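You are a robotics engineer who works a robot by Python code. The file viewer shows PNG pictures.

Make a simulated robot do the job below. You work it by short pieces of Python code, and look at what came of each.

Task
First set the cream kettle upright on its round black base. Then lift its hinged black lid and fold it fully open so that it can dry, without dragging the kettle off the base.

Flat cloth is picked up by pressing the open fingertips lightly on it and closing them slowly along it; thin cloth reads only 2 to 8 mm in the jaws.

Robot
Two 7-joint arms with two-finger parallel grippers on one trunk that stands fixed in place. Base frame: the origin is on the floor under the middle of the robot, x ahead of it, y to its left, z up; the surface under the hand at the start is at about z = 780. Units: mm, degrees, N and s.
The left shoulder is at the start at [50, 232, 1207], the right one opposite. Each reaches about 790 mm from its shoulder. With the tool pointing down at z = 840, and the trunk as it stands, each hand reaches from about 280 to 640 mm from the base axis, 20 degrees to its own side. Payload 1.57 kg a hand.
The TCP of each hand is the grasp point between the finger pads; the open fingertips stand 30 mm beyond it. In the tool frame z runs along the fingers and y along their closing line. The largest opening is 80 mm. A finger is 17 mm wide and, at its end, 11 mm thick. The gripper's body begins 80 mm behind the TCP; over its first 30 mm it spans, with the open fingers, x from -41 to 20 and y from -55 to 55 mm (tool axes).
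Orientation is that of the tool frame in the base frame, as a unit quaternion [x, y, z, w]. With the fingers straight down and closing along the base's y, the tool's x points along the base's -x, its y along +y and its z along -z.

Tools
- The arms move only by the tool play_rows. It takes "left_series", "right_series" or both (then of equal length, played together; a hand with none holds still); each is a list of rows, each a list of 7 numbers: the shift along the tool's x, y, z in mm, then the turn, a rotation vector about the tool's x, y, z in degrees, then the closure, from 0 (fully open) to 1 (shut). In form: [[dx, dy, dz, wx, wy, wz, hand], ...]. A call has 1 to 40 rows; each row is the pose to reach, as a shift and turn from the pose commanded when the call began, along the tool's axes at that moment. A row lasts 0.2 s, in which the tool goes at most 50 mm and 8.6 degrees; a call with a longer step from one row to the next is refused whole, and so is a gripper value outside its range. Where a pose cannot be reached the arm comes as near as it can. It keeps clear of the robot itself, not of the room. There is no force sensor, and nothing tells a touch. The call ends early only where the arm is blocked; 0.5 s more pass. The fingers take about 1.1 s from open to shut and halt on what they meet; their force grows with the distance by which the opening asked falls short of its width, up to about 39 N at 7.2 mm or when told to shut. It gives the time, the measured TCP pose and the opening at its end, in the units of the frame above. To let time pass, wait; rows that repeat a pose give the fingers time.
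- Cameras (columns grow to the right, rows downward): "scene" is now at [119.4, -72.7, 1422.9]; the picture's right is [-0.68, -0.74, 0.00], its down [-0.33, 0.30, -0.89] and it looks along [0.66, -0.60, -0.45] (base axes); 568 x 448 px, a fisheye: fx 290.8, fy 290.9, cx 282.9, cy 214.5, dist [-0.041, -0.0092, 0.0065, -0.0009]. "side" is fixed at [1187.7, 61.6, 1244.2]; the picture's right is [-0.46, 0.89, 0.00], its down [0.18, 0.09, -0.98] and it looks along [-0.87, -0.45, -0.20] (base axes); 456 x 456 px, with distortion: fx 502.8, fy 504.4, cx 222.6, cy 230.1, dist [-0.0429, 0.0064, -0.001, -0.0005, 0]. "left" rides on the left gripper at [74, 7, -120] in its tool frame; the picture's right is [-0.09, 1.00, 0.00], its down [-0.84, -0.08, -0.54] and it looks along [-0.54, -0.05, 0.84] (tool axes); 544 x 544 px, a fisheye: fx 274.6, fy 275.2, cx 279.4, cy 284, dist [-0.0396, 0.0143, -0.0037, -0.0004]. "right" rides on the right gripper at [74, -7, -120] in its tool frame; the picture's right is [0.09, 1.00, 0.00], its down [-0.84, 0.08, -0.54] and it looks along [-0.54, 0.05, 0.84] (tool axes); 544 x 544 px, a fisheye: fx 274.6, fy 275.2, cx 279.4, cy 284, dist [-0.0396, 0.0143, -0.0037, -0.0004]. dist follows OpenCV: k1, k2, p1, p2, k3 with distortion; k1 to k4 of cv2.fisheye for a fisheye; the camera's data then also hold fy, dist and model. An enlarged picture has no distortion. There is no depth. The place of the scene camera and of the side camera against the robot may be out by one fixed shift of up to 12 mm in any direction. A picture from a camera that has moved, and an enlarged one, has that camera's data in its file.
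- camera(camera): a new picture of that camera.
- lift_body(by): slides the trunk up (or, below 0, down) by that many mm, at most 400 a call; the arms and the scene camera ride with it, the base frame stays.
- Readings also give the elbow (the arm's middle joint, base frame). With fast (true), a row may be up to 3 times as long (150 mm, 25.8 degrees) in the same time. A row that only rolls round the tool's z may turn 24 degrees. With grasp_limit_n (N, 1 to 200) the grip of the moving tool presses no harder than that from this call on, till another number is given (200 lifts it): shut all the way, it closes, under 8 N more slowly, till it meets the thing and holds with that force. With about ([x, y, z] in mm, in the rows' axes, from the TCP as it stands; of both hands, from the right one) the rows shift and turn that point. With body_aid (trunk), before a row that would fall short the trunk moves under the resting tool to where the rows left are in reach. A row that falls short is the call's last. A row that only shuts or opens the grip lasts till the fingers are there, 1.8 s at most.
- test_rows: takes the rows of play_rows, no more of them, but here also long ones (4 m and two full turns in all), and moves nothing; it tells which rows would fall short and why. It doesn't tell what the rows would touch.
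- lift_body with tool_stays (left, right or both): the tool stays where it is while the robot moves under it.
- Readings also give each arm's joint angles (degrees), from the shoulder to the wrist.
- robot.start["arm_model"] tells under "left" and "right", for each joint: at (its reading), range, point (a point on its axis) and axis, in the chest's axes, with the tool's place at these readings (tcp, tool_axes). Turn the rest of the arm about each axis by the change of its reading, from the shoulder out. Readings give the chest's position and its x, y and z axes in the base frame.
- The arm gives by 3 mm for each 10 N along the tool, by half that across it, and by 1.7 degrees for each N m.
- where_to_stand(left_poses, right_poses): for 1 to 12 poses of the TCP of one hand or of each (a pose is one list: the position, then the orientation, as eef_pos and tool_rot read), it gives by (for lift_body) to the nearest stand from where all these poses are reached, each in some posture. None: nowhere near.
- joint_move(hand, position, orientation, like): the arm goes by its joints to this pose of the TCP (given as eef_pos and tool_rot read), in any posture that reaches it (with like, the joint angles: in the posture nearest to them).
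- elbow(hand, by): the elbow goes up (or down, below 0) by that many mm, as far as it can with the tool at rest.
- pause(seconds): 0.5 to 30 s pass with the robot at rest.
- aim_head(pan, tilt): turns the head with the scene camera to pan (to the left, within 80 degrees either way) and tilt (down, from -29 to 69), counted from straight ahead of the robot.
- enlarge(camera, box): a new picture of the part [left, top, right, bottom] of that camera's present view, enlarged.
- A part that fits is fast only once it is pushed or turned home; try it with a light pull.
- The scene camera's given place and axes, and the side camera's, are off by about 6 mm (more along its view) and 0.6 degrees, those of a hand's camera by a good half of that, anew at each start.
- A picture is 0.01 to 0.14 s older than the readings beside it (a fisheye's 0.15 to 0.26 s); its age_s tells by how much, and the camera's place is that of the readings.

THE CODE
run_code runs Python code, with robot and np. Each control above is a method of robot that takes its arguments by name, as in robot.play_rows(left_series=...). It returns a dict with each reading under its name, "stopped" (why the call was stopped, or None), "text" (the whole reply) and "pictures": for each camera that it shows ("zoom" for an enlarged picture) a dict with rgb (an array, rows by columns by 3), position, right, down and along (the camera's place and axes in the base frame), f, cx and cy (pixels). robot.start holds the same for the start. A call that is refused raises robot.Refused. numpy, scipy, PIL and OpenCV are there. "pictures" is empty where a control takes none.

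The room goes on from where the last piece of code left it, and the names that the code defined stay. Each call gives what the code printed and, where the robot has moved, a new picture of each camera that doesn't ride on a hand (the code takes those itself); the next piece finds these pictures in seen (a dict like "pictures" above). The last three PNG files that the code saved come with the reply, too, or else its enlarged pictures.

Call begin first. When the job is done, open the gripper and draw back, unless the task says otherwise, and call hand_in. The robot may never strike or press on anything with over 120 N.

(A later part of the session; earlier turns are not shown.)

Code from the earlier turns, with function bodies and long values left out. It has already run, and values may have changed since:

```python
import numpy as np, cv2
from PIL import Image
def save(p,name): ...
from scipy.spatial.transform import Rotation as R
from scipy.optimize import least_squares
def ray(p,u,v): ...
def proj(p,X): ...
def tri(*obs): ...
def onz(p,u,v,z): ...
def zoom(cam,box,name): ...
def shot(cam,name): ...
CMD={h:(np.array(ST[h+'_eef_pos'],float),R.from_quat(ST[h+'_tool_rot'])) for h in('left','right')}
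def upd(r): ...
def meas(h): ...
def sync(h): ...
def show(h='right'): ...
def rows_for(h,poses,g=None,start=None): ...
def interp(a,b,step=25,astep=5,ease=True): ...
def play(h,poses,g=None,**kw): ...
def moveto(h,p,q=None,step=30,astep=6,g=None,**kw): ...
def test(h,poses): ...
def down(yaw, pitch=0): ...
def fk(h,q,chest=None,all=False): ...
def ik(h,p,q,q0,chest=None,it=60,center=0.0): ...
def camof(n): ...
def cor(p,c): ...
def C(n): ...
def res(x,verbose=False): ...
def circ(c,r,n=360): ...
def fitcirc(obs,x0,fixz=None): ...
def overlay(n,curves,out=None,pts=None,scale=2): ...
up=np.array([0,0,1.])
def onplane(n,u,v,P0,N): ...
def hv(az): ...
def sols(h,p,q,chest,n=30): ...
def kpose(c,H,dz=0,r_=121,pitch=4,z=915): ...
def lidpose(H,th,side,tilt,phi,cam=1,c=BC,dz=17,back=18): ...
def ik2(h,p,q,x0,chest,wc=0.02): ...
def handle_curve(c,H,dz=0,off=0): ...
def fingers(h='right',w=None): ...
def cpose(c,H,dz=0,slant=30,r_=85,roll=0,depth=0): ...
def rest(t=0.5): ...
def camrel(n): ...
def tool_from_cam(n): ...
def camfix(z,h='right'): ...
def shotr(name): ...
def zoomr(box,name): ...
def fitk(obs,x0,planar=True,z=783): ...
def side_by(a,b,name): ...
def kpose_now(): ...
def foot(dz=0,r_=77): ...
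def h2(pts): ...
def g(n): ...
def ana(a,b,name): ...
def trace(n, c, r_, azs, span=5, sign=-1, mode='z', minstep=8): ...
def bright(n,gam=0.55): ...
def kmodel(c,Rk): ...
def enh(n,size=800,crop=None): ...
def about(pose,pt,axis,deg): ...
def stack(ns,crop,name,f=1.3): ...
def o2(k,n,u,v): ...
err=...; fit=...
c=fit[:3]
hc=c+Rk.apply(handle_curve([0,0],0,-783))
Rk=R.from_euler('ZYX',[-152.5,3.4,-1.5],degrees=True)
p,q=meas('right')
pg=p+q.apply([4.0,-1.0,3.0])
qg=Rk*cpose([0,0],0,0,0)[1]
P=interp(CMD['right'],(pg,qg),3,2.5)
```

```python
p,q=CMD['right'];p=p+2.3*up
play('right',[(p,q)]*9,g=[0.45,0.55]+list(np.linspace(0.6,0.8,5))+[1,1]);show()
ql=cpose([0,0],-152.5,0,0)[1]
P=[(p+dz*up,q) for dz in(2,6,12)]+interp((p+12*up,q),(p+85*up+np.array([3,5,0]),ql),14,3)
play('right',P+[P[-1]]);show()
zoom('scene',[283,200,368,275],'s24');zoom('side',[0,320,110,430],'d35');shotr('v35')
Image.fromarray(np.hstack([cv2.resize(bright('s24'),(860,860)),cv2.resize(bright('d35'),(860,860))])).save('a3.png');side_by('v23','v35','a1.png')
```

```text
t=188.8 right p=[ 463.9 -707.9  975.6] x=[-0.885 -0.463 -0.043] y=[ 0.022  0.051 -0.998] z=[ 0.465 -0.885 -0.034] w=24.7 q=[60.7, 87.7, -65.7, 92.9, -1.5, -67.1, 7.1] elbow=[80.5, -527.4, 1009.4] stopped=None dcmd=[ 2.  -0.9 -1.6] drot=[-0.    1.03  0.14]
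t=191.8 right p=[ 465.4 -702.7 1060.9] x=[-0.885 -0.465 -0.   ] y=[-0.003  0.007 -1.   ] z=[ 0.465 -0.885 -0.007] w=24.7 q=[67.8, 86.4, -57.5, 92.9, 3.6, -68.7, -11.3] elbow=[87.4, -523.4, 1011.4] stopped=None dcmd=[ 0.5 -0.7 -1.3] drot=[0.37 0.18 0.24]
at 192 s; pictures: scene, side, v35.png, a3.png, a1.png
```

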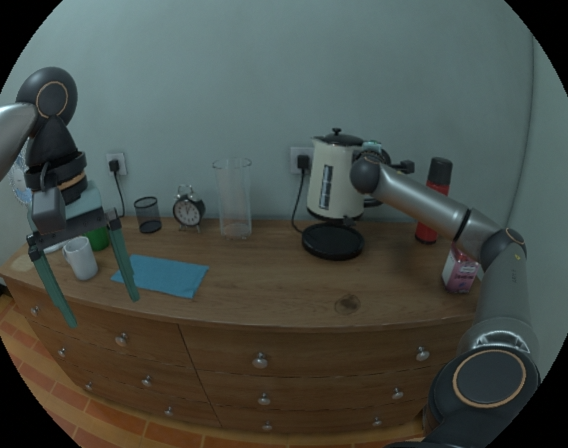

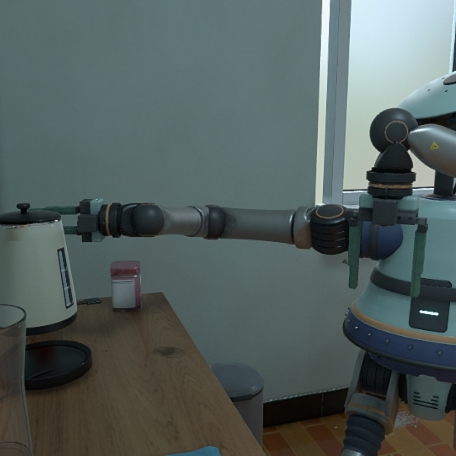

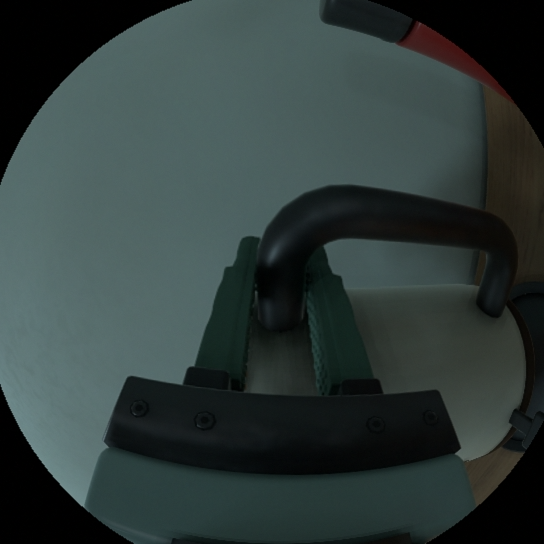

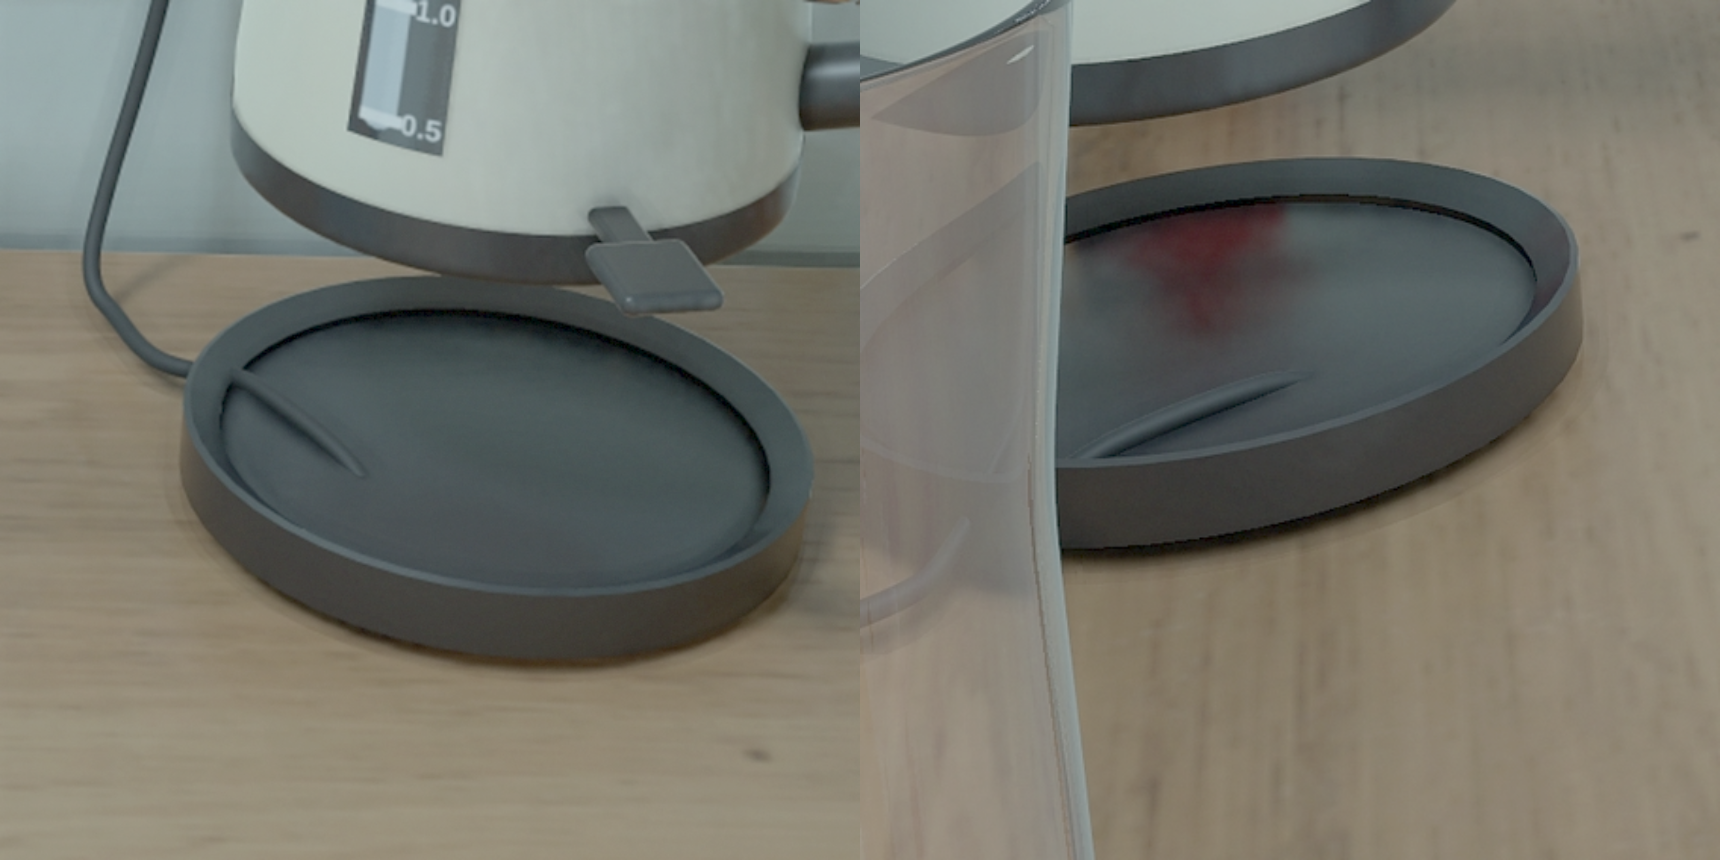

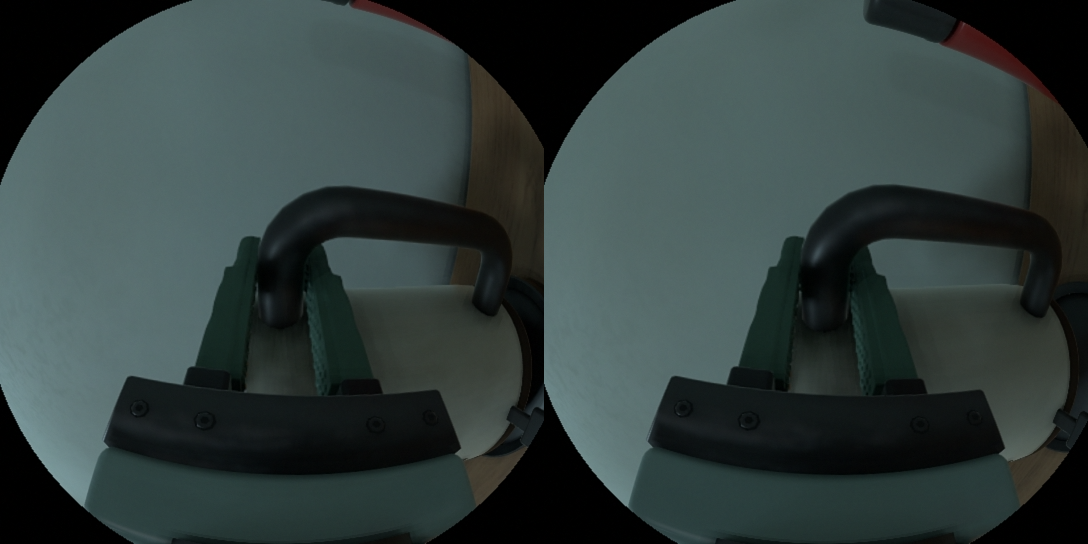

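```python
def fitcirc3(obs,x0,r_=None):
    def f(x):
        out=[];N=np.array([x[3],x[4],1.]);N/=np.linalg.norm(N)
        for n,pts in obs.items():
            for u,v in pts:
                P=onplane(n,u,v,x[:3],N);out.append(np.linalg.norm(P-x[:3])-(x[5] if r_ is None else r_))
        return np.array(out+[x[3]*10,x[4]*10])
    s=least_squares(f,x0);return s.x.round(3),f(s.x).round(1)
sc=lambda pts,k,x0=0:[((u-x0+.5)/k-.5,(v+.5)/k-.5) for u,v in pts]
fb,e=fitcirc3({'s24':sc([(184,405),(230,325),(400,276),(750,385),(813,470),(760,555),(570,597),(400,572),(250,505)],860/568),'d35':sc([(1070,197),(1300,157),(1500,183),(1578,250),(1500,352),(1300,432),(1070,468)],860/456,860)},[531,-655,808,0,0,89.5],r_=89.7);print(fb,e)
BC2=np.array([fb[0]-1,fb[1]+1.5,0]);HF=-150
base_pose=cpose(BC2,HF,34,0)
heel=BC2+78*hv(HF)+817*up;tgt=about(base_pose,heel,np.cross(up,hv(HF)),1.5)
P=interp(CMD['right'],tgt,14,3);play('right',P+[P[-1]]);show()
zoom('scene',[288,195,368,275],'s25');zoom('side',[0,310,110,420],'d36');zoomr([440,255,544,470],'v36k')
cur=[circ(fb[:3],89.7),circ([fb[0],fb[1],836],78.3)]
overlay('s25',cur);overlay('d36',cur);overlay('v36k',cur)
```

```text
[ 5.28074e+02 -6.54730e+02  8.07937e+02 -5.00000e-03 -2.60000e-02
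  8.95000e+01] [ 0.1 -0.1 -0.7 -6.6 -0.1  1.9  1.5 -0.1  0.3  2.4  2.3 -2.  -1.2 -1.9
 -2.   1.6 -0.  -0.3]
t=193.8 right p=[ 450.9 -696.4  992.9] x=[-0.863 -0.505 -0.025] y=[ 0.019  0.018 -1.   ] z=[ 0.505 -0.863 -0.006] w=24.7 q=[59.2, 92.0, -63.9, 98.3, -1.4, -66.3, 6.5] elbow=[60.9, -526.4, 1020.2] stopped=None dcmd=[ 1.5  1.7 -1.4] drot=[0.29 0.23 0.34]
at 194 s; pictures: scene, side, s25_o.png, d36_o.png, v36k_o.png
```

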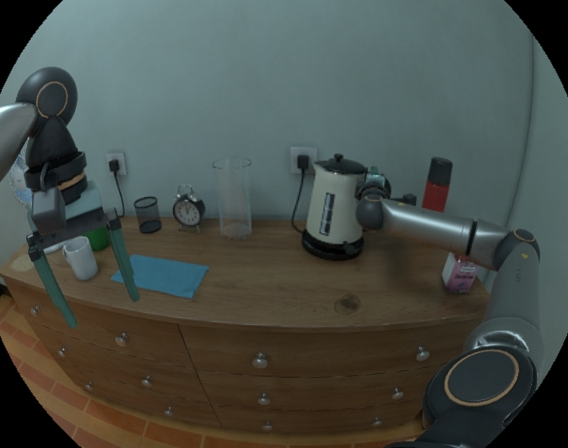

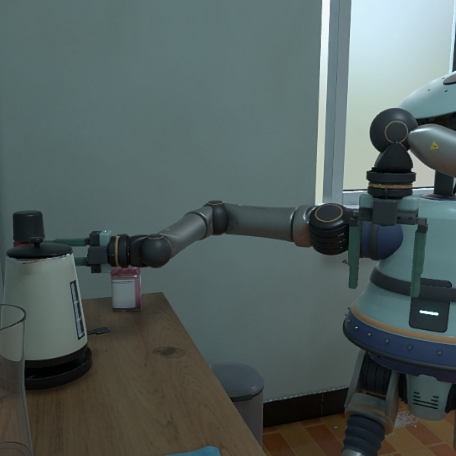

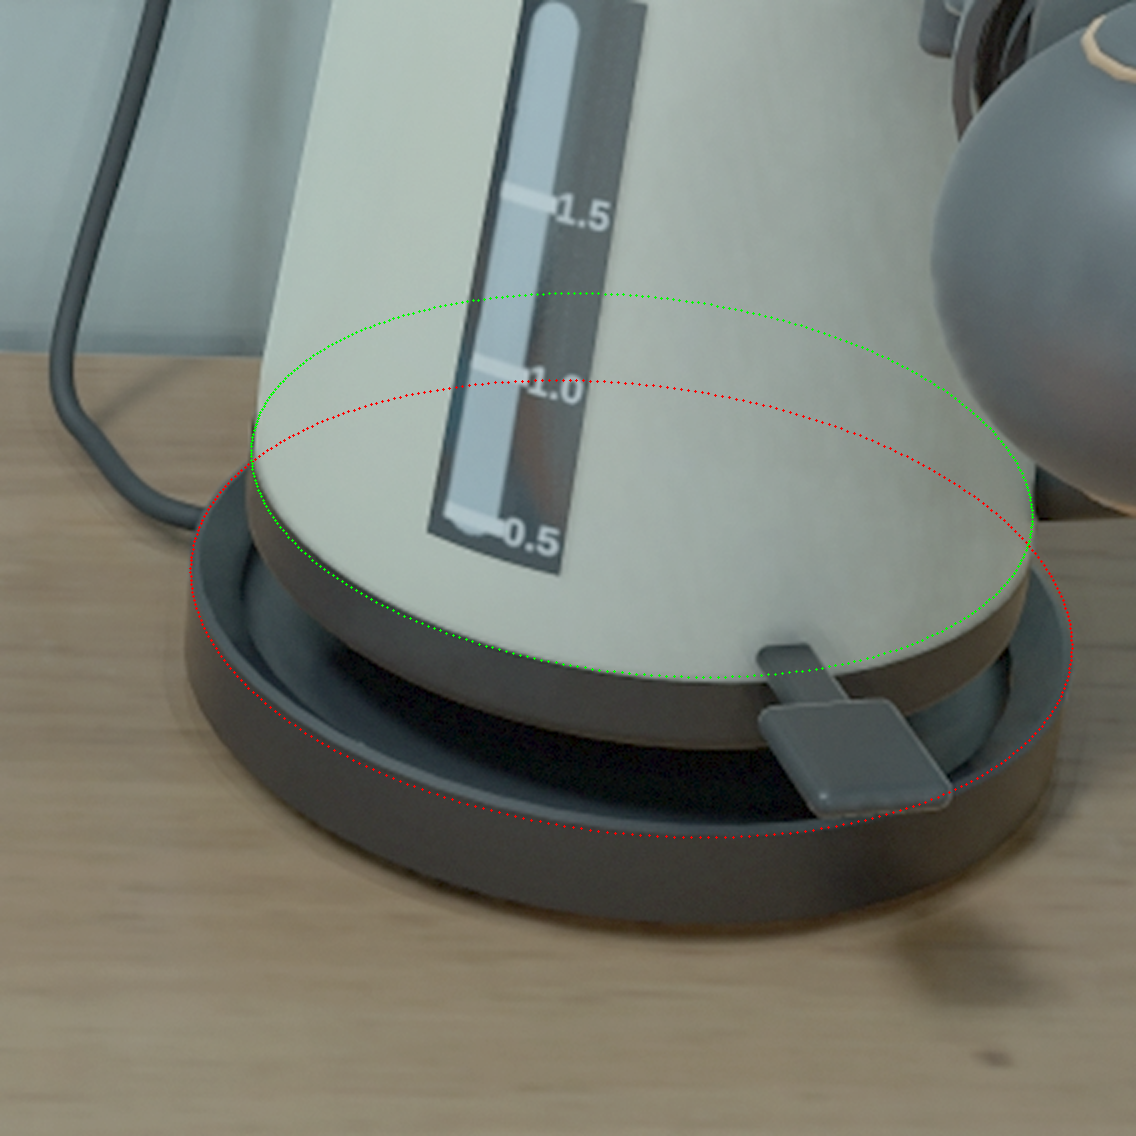

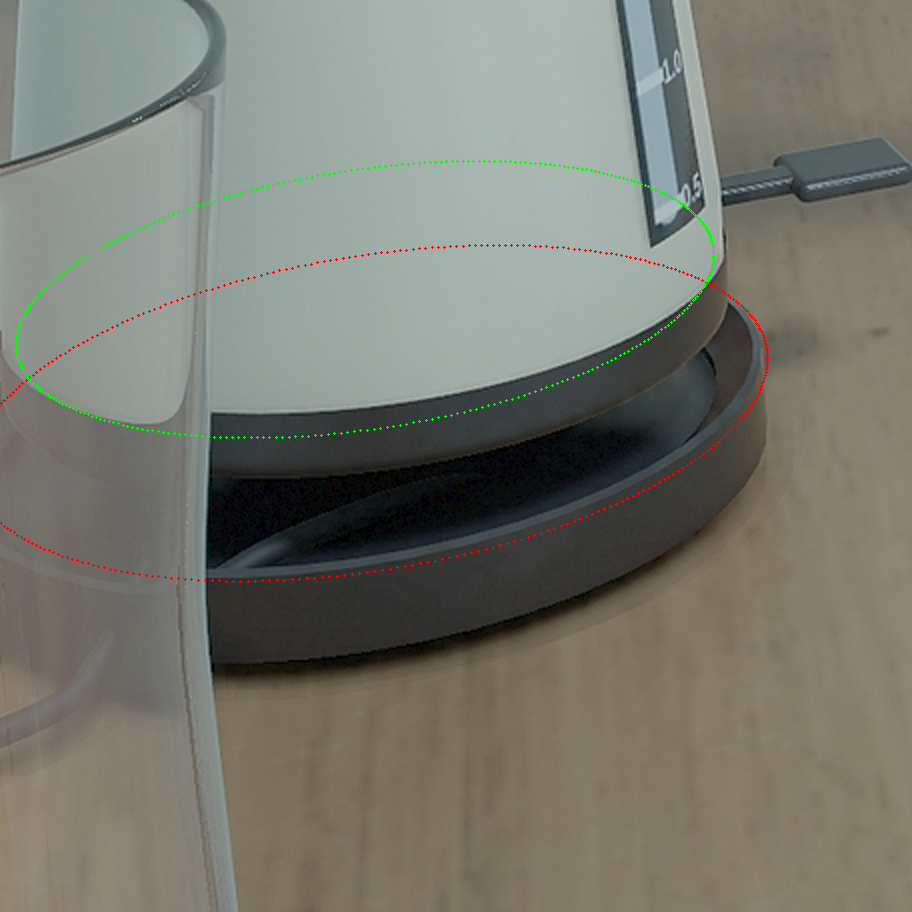

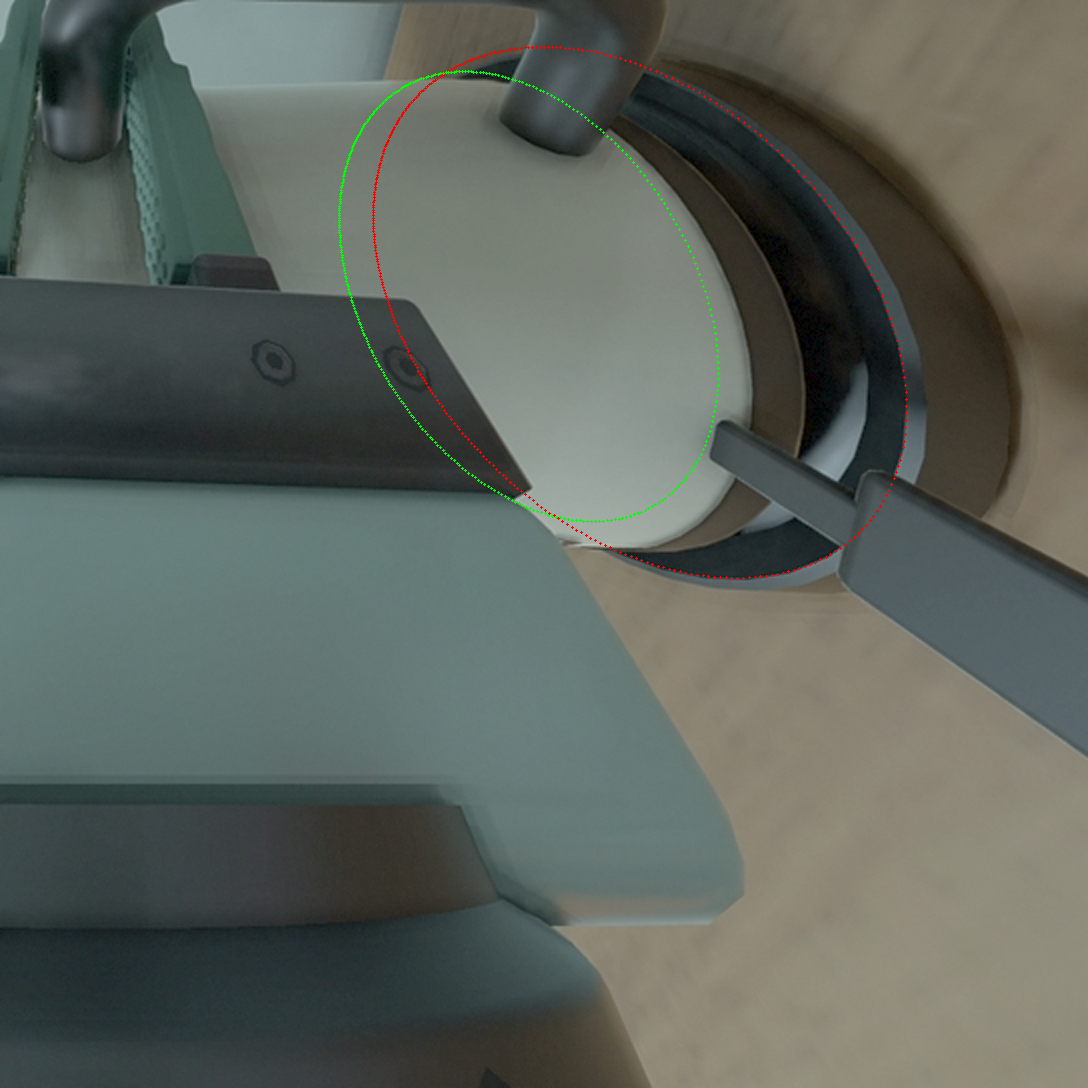

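```python
hF=hv(HF);sF=np.cross(up,hF)
p,q=CMD['right'];p=p+np.array([1.0,-1.9,0]);heel=p+(78-85-177*np.sin(np.radians(2.8)))*hF-177.5*up
p,q=about((p,q),heel,sF,1.5)
P=interp(CMD['right'],(p-12*up,q),5,1,False)+[(p-dz*up,q) for dz in(15,17.5,19.5,21,21)]
play('right',P);show();heel2=heel-21*up;p=p-21*up
zoom('scene',[288,195,368,275],'s26_0');zoom('side',[0,310,110,420],'d37_0')
for i,a in enumerate(((0.7,1.3),(1.9,2.5))):
    P=[about((p,q),heel2,sF,-x) for x in a];play('right',P+[P[-1]]);show()
    zoom('scene',[288,195,368,275],'s26_%d'%(i+1));zoom('side',[0,310,110,420],'d37_%d'%(i+1))
rest(3);zoom('scene',[288,195,368,275],'s26_3');zoom('side',[0,310,110,420],'d37_3');show()
stack(['s26_%d'%i for i in range(4)],(0,210,568,490),'a1.png');stack(['d37_%d'%i for i in range(4)],(0,100,456,380),'a2.png')
```

```text
t=195.5 right p=[ 447.8 -703.1  974.1] x=[-0.862 -0.504 -0.055] y=[ 0.044  0.034 -0.998] z=[ 0.505 -0.863 -0.007] w=24.7 q=[57.1, 92.4, -65.8, 97.5, -3.5, -65.3, 12.6] elbow=[59.4, -527.2, 1021.8] stopped=None dcmd=[ 1.4 -0.8  1.3] drot=[0.42 0.09 0.34]
t=196.5 right p=[ 450.8 -699.7  974.6] x=[-0.866 -0.498 -0.041] y=[ 0.033  0.026 -0.999] z=[ 0.499 -0.867 -0.007] w=24.7 q=[57.3, 91.5, -65.4, 97.2, -3.6, -66.2, 11.0] elbow=[61.8, -525.9, 1016.5] stopped=None dcmd=[0.9 0.6 1.4] drot=[ 0.66 -0.39 -0.07]
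t=197.2 right p=[ 452.8 -698.5  976.1] x=[-0.865 -0.501 -0.019] y=[ 0.016  0.01  -1.   ] z=[ 0.501 -0.865 -0.001] w=24.4 q=[57.3, 91.1, -65.3, 97.1, -3.9, -66.3, 9.8] elbow=[65.7, -529.7, 1017.9] stopped=None dcmd=[-0.3 -0.1  2.6] drot=[ 0.34 -0.5   0.08]
t=200.2 right p=[ 452.9 -698.5  976.1] x=[-0.864 -0.503 -0.018] y=[ 0.015  0.011 -1.   ] z=[ 0.503 -0.864 -0.002] w=24.4 q=[57.3, 91.1, -65.3, 97.1, -3.9, -66.2, 9.7] elbow=[65.7, -529.7, 1017.9] stopped=None dcmd=[-0.2 -0.1  2.6] drot=[ 0.39 -0.4   0.18]
at 200 s; pictures: scene, side, d37_3.png, a1.png, a2.png
```

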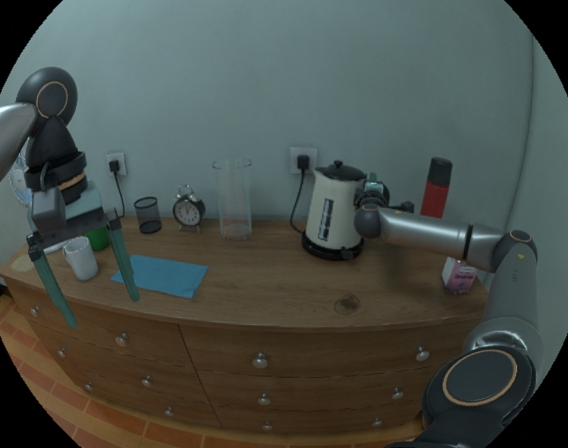

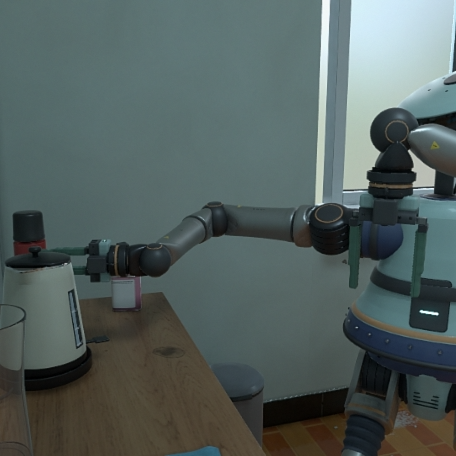

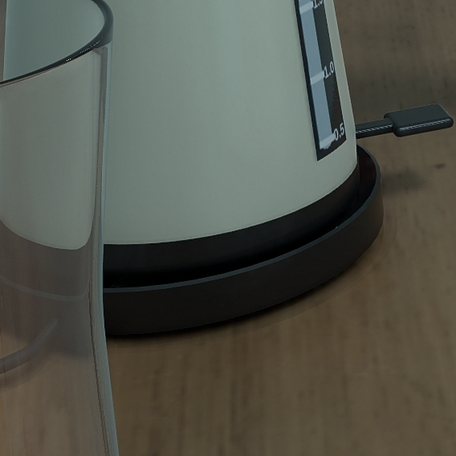

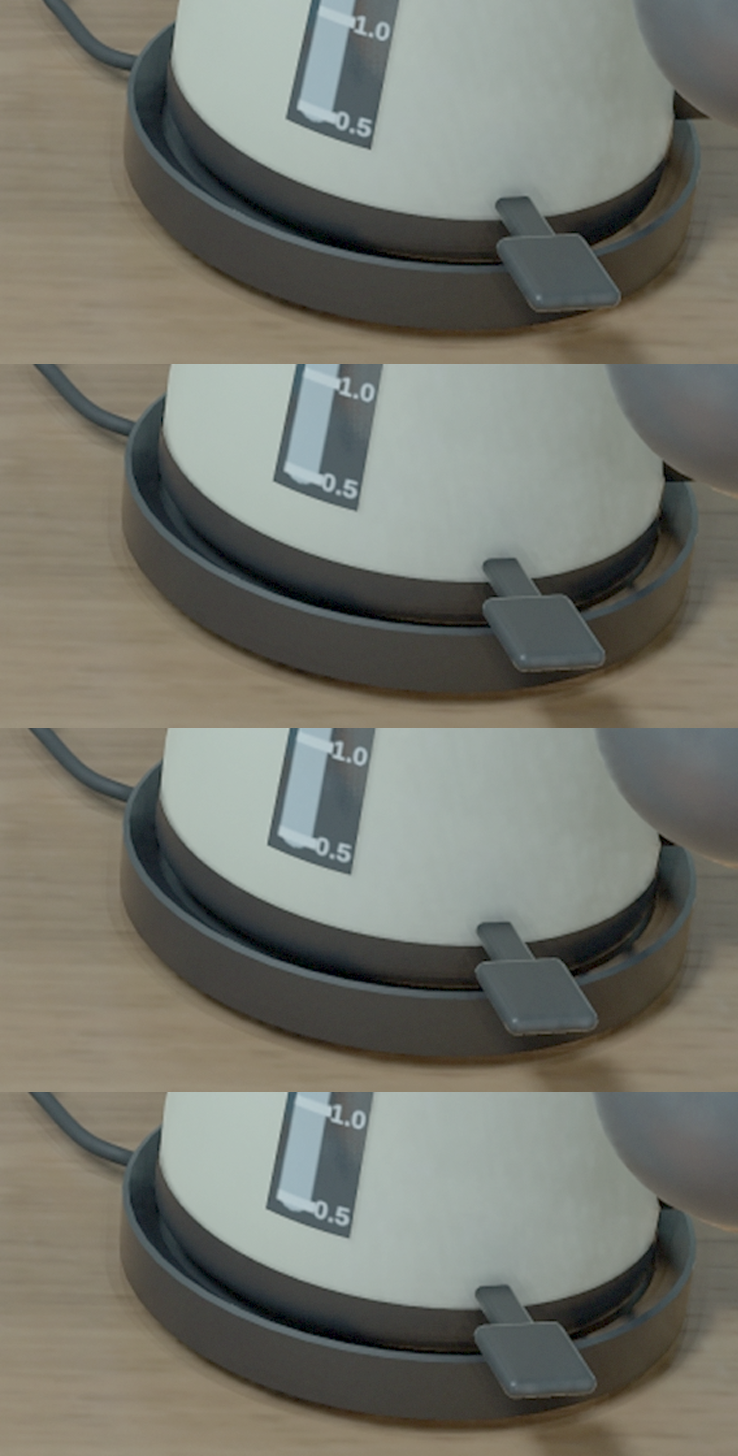

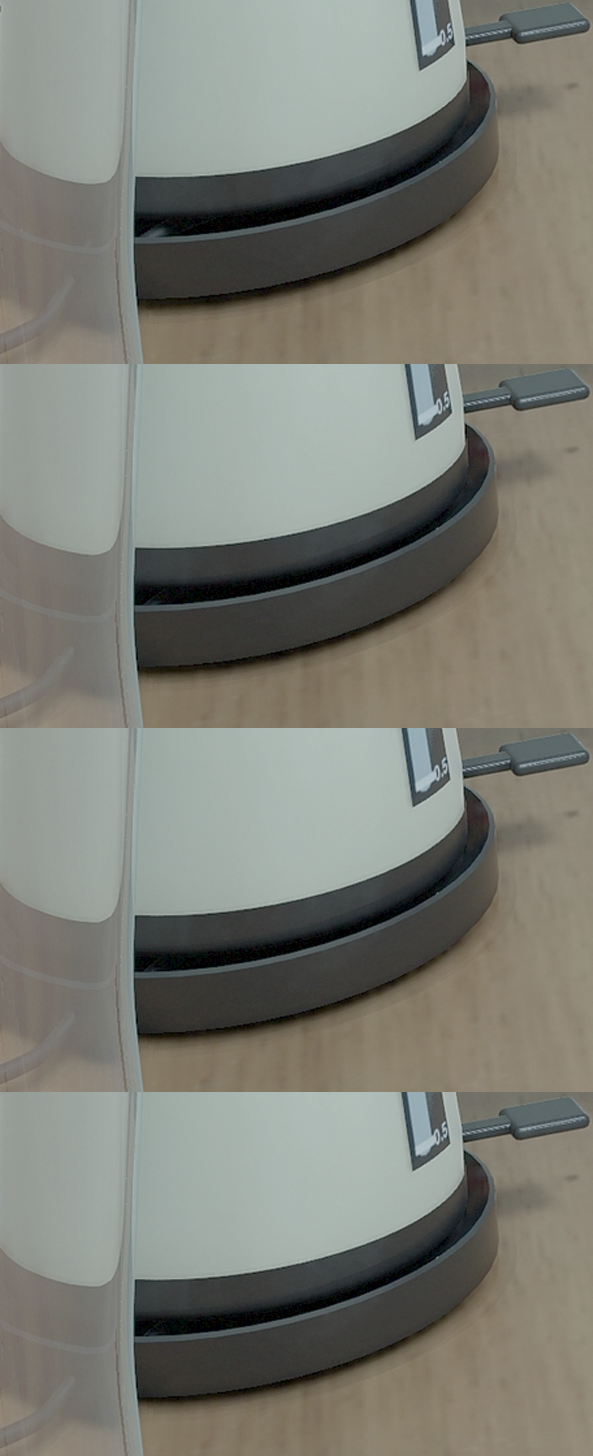

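```python
p,q=CMD['right'];p=p+2.5*up
play('right',[(p,q)]*10,g=[1,0.8,0.77,0.74,0.72,0.70,0.67,0.62,0.52,0.45]);show()
ns=['s26_3'];nd=['d37_3']
for i,t in enumerate((0.5,2.5,5)):
    rest(t);zoom('scene',[288,195,368,275],'s27_%d'%i);zoom('side',[0,310,110,420],'d38_%d'%i);ns.append('s27_%d'%i);nd.append('d38_%d'%i)
stack(ns,(0,210,568,490),'a1.png');stack(nd,(0,100,456,380),'a2.png')
```

```text
t=203.3 right p=[ 452.9 -697.4  974.9] x=[-0.862 -0.506 -0.012] y=[ 0.007  0.011 -1.   ] z=[ 0.507 -0.862 -0.006] w=44.2 q=[57.1, 91.2, -65.1, 97.3, -3.7, -66.1, 9.4] elbow=[65.7, -529.7, 1017.9] stopped=None dcmd=[-0.2  1.  -1.1] drot=[0.37 0.01 0.43]
at 211 s; pictures: scene, side, d38_2.png, a1.png, a2.png
```

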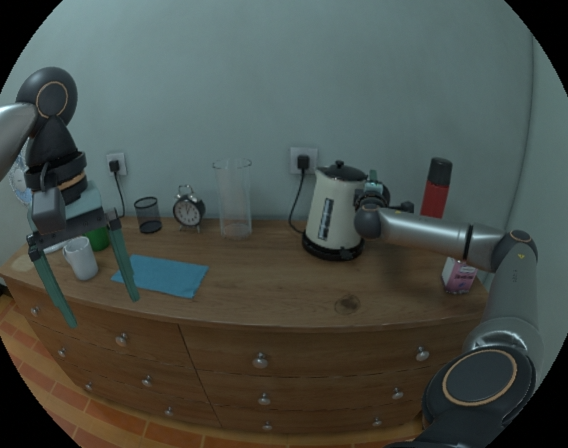

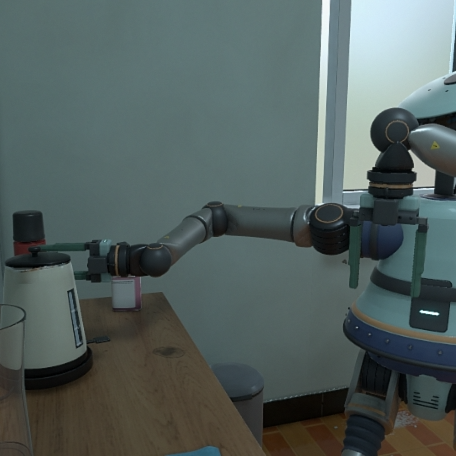

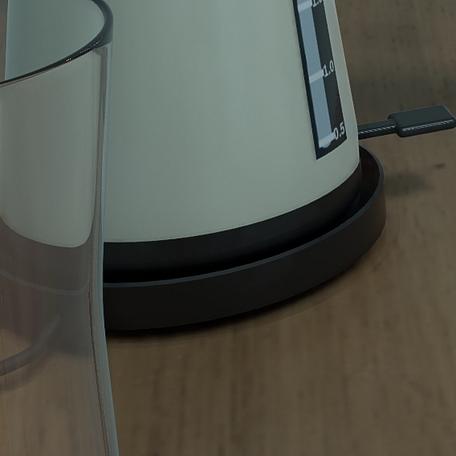

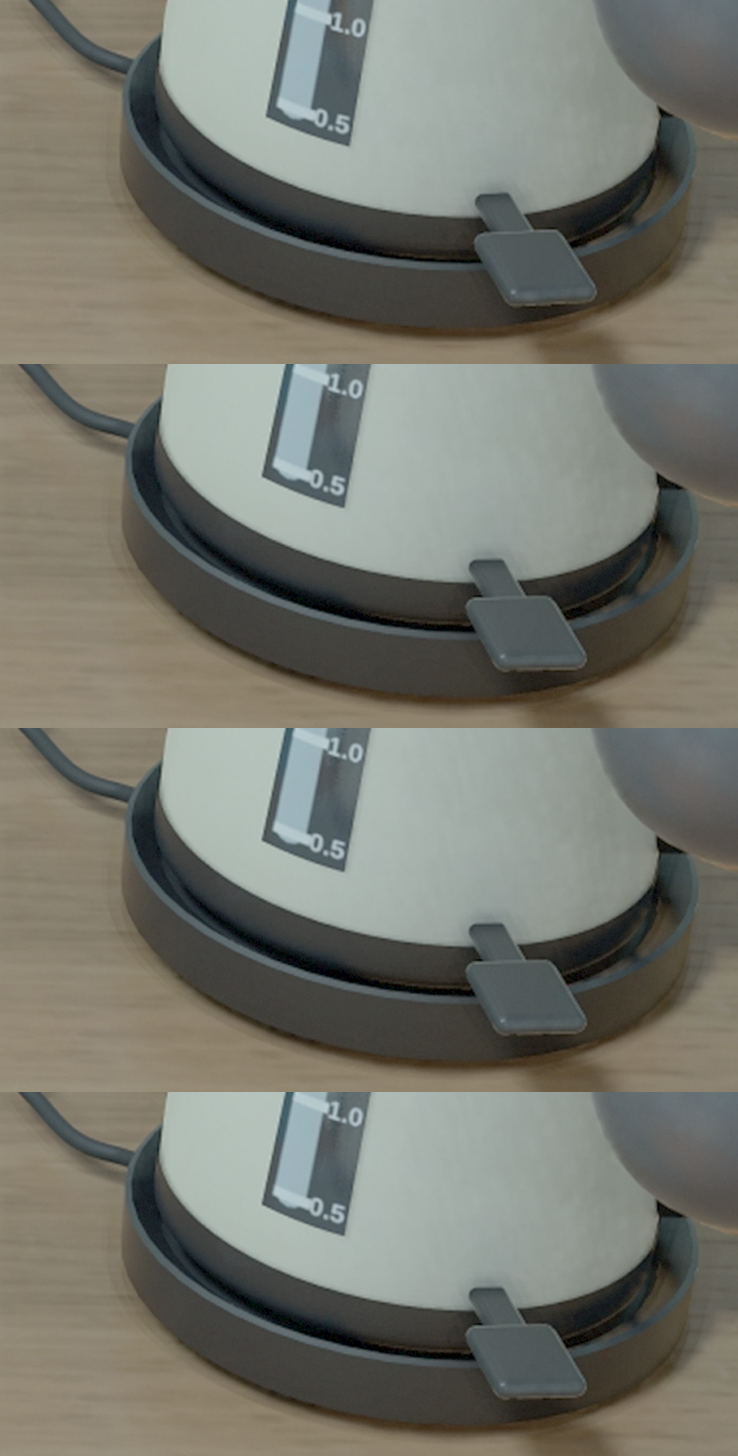

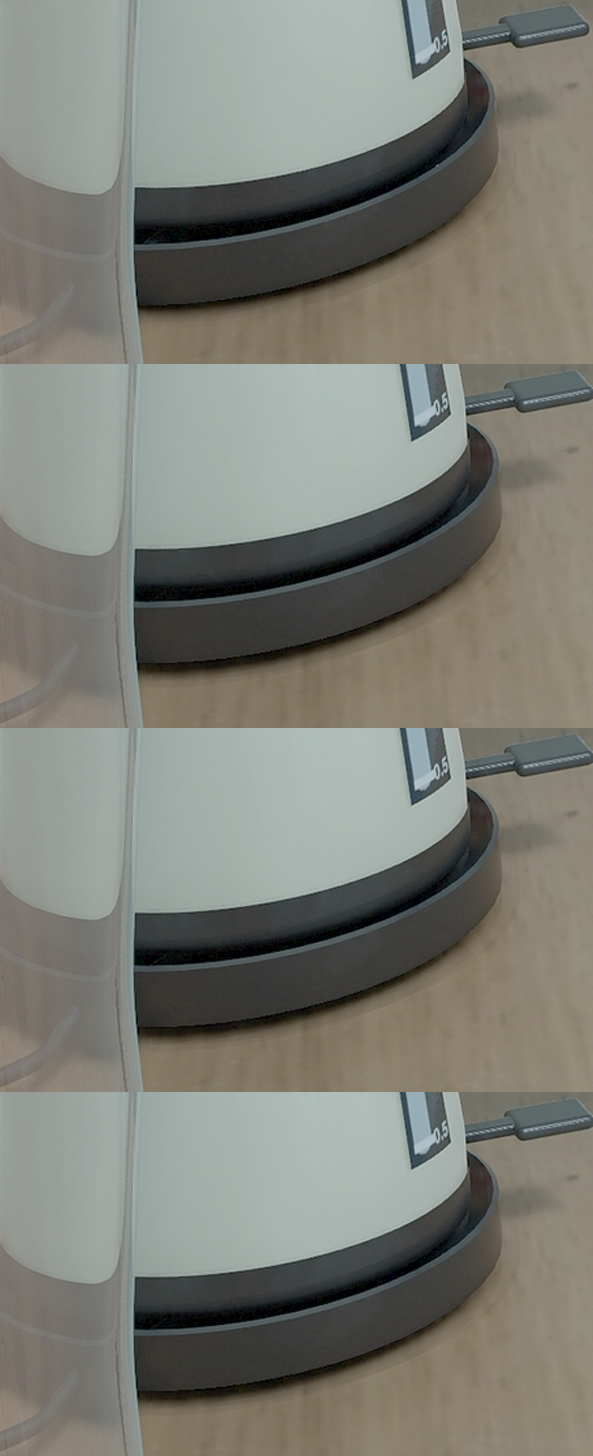

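```python
p,q=CMD['right']
moveto('right',p+q.apply([2,0,-85]),q,step=14);show()
qv=down(-50,55)
print(test('right',[(CMD['right'][0]+100*up,q),(np.array([470,-560,1090.]),q)]))
zoom('side',[0,240,160,400],'d39');zoom('scene',[275,145,385,275],'s28');shotr('v37')
Image.fromarray(cv2.resize(bright('s28'),None,fx=2,fy=2,interpolation=cv2.INTER_CUBIC)).save('a1.png')
Image.fromarray(cv2.resize(bright('d39'),None,fx=2,fy=2,interpolation=cv2.INTER_CUBIC)).save('a2.png')
Image.fromarray(cv2.resize(bright('v37'),None,fx=2,fy=2,interpolation=cv2.INTER_CUBIC)).save('a3.png')
```

```text
t=213.7 right p=[ 409.2 -625.7  975.8] x=[-0.862 -0.508 -0.01 ] y=[ 0.006  0.01  -1.   ] z=[ 0.508 -0.862 -0.006] w=44.2 q=[55.1, 98.2, -65.5, 118.4, -2.1, -80.9, 11.9] elbow=[35.4, -521.4, 1029.1] stopped=None dcmd=[ 0.3  0.1 -0.2] drot=[0.34 0.09 0.51]
every row is in reach
at 214 s; pictures: scene, side, a1.png, a2.png, a3.png
```

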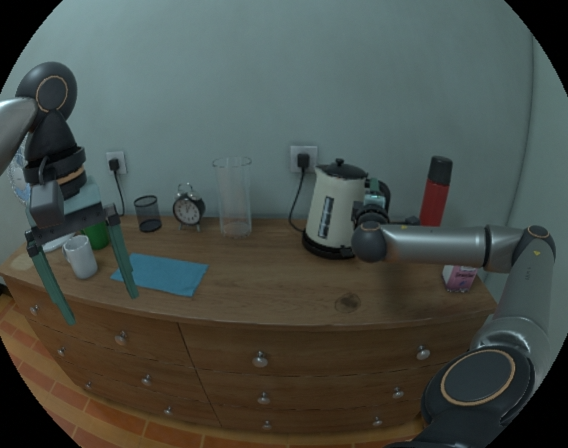

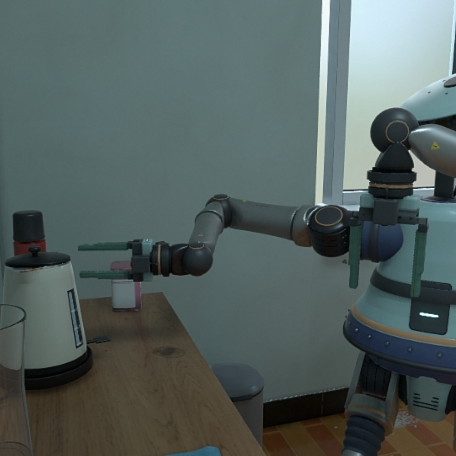

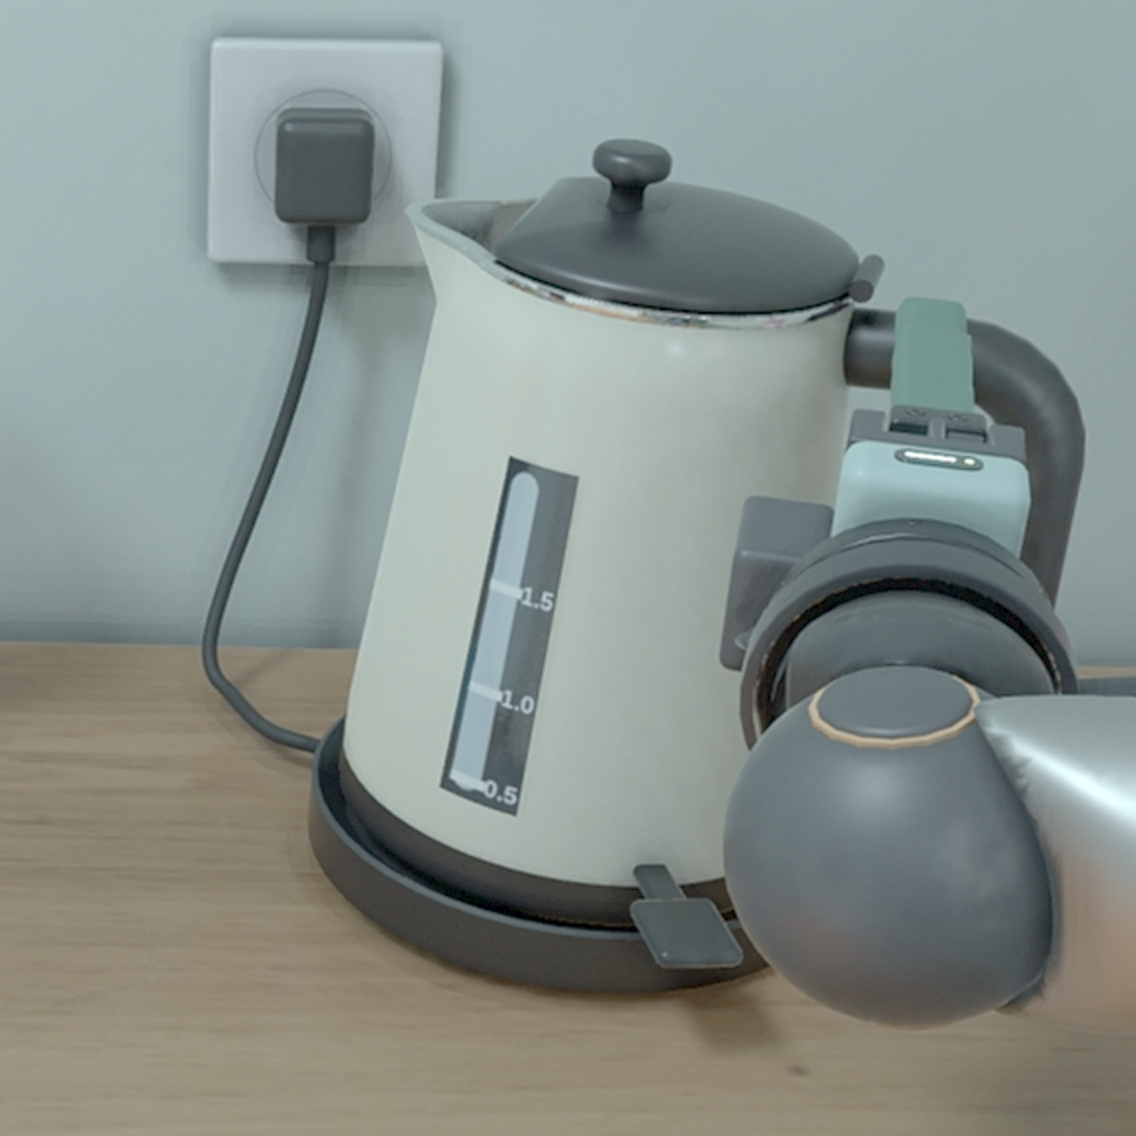

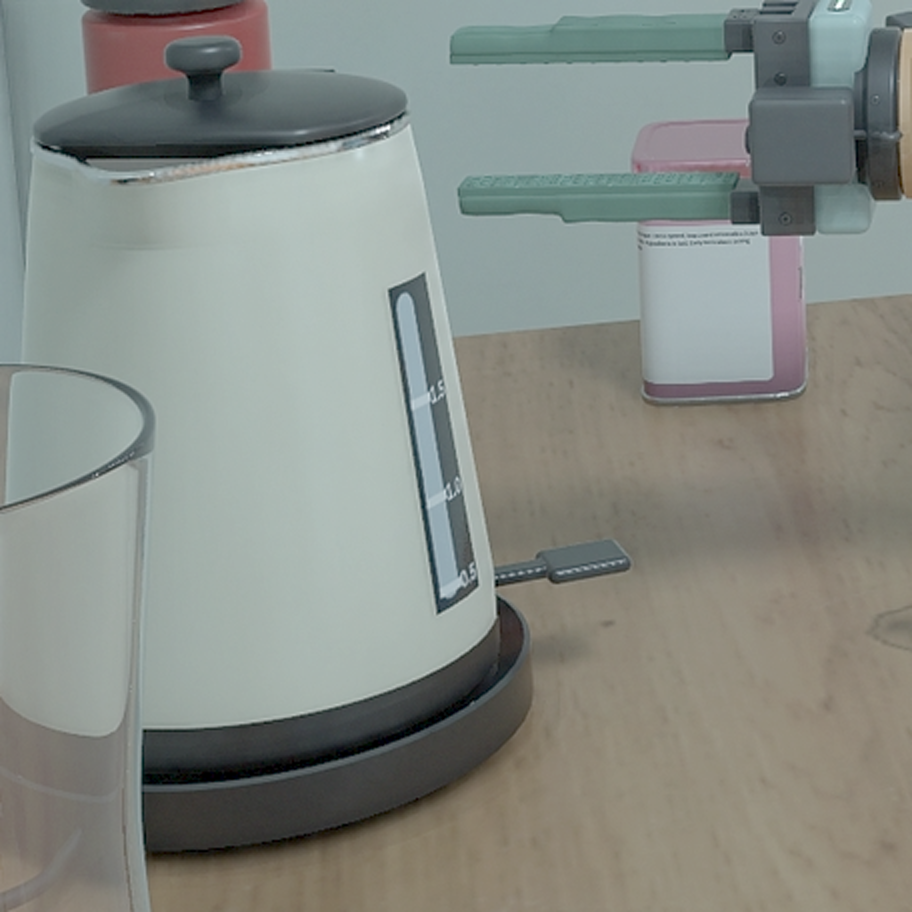

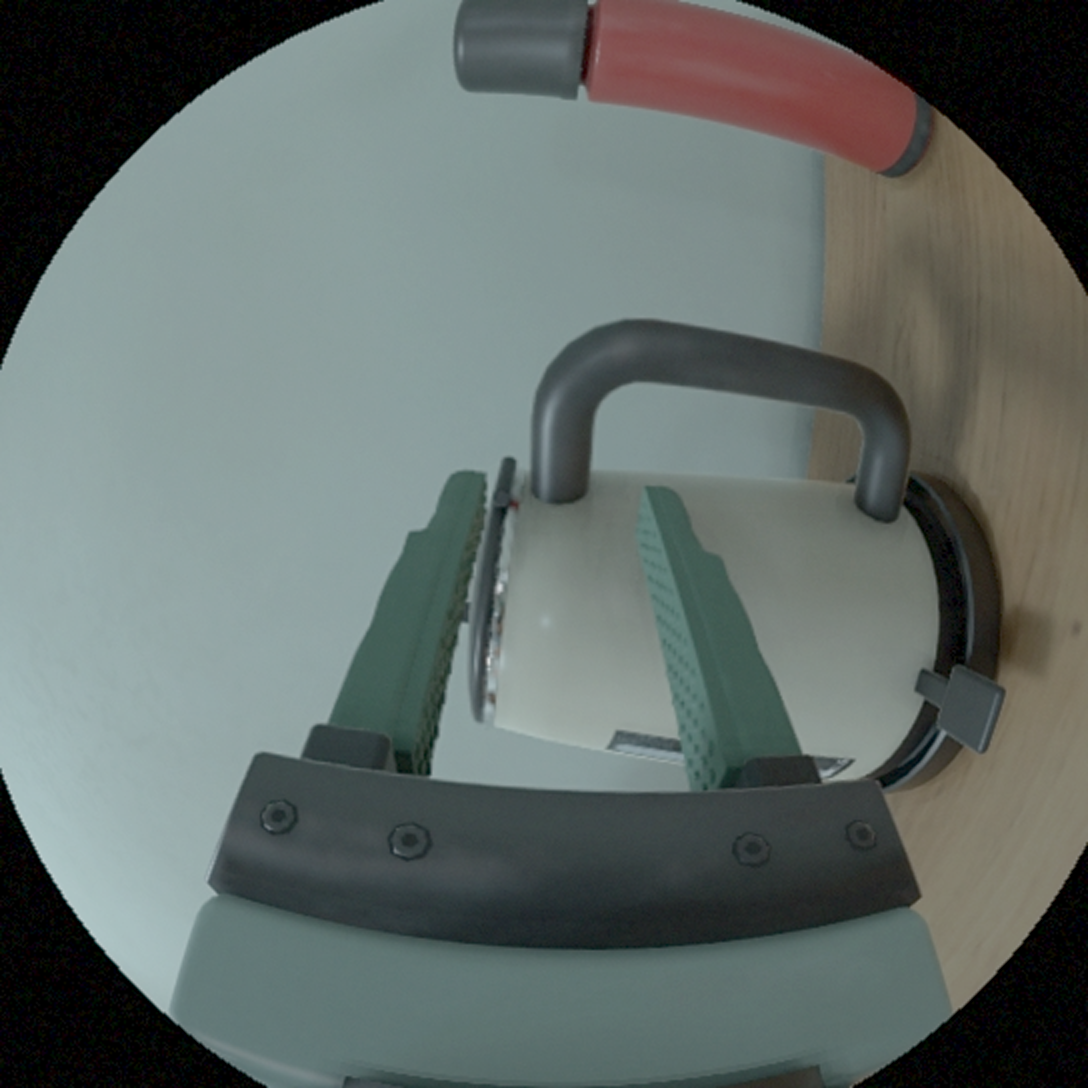

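```python
fit,err=fitk([o2('knob','s28',632,150),o2('hinge','s28',867,278),o2('spout','s28',412,211),o2('switch','s28',686,928),o2('knob','d39',204,45),o2('spout','d39',122,177),o2('switch','d39',585,555),o2('hinge','v37',505,484),o2('switch','v37',975,708)],[530,-655,803,-150,0,0],planar=False)
print(fit,err)
KP=fit[:3].copy();RK=R.from_euler('ZYX',fit[3:],degrees=True);print('up',RK.apply(up).round(3))
def lid(th,slant=15,back=18,dn=0,dr=0):
    h,s,n=RK.as_matrix().T;hinge=KP+RK.apply(HINGE);knob=KP+RK.apply(KNOB)+dn*n+dr*h
    d=np.cos(np.radians(slant))*s-np.sin(np.radians(slant))*n;x=np.cross(h,d)
    return about((knob-back*d,R.from_matrix(np.stack([x,h,d],1))),hinge,s,th)
HINGE=np.array([62.1,0,200.1]);KNOB=np.array([-13.1,0,222.])
print(lid(0)[1].as_matrix().round(2),lid(0)[0].round())
V1=lid(0,30,95,25)
p,q=CMD['right'];W=(p+110*up,q)
print(test('right',[W,V1,lid(0,15,60),lid(0)]+[lid(t) for t in range(15,151,15)]))
```

```text
[ 527.9 -650.   803.1 -154.8    3.2   -2.1] [1.1 1.5 0.8 0.9 1.1 3.4 1.8 3.8 3.3]
up [-0.035 -0.057  0.998]
[[ 0.08 -0.9   0.42]
 [-0.29 -0.43 -0.86]
 [ 0.95 -0.06 -0.29]] [ 524. -642. 1031.]
every row is in reach
at 214 s; pictures: scene, side
```

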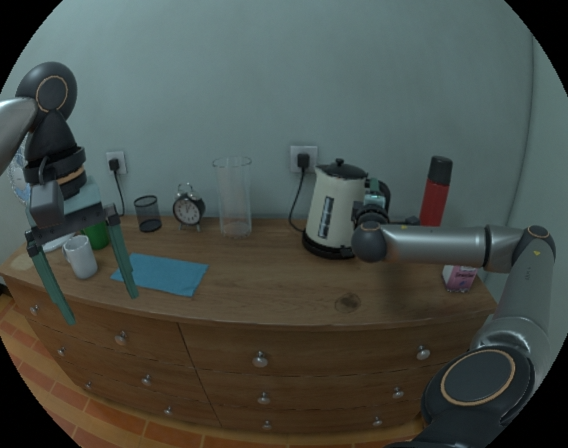

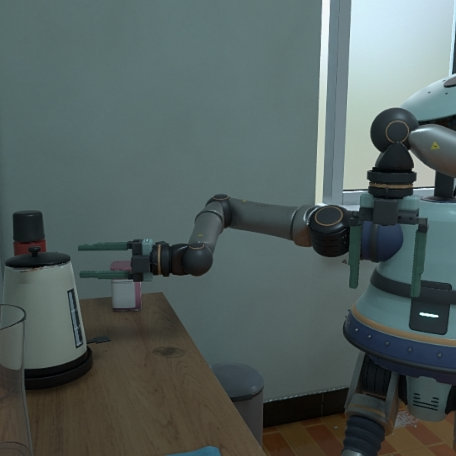

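```python
moveto('right',*W,step=25);moveto('right',*V1,astep=7);rest();show()
shotr('v38');zoomr([190,90,380,300],'v38k')
overlay('v38k',kmodel(KP,RK))
```

```text
t=220.1 right p=[ 494.5 -585.  1099.1] x=[ 0.179 -0.503  0.846] y=[-0.901 -0.429 -0.063] z=[ 0.394 -0.751 -0.53 ] w=44.2 q=[91.8, 62.7, -51.9, 84.4, 25.8, -105.0, -123.3] elbow=[197.7, -486.8, 1029.5] stopped=None dcmd=[ 0.2  1.9 -1.6] drot=[ 0.16 -0.41  0.23]
at 220 s; pictures: scene, side, v38.png, v38k.png, v38k_o.png
```

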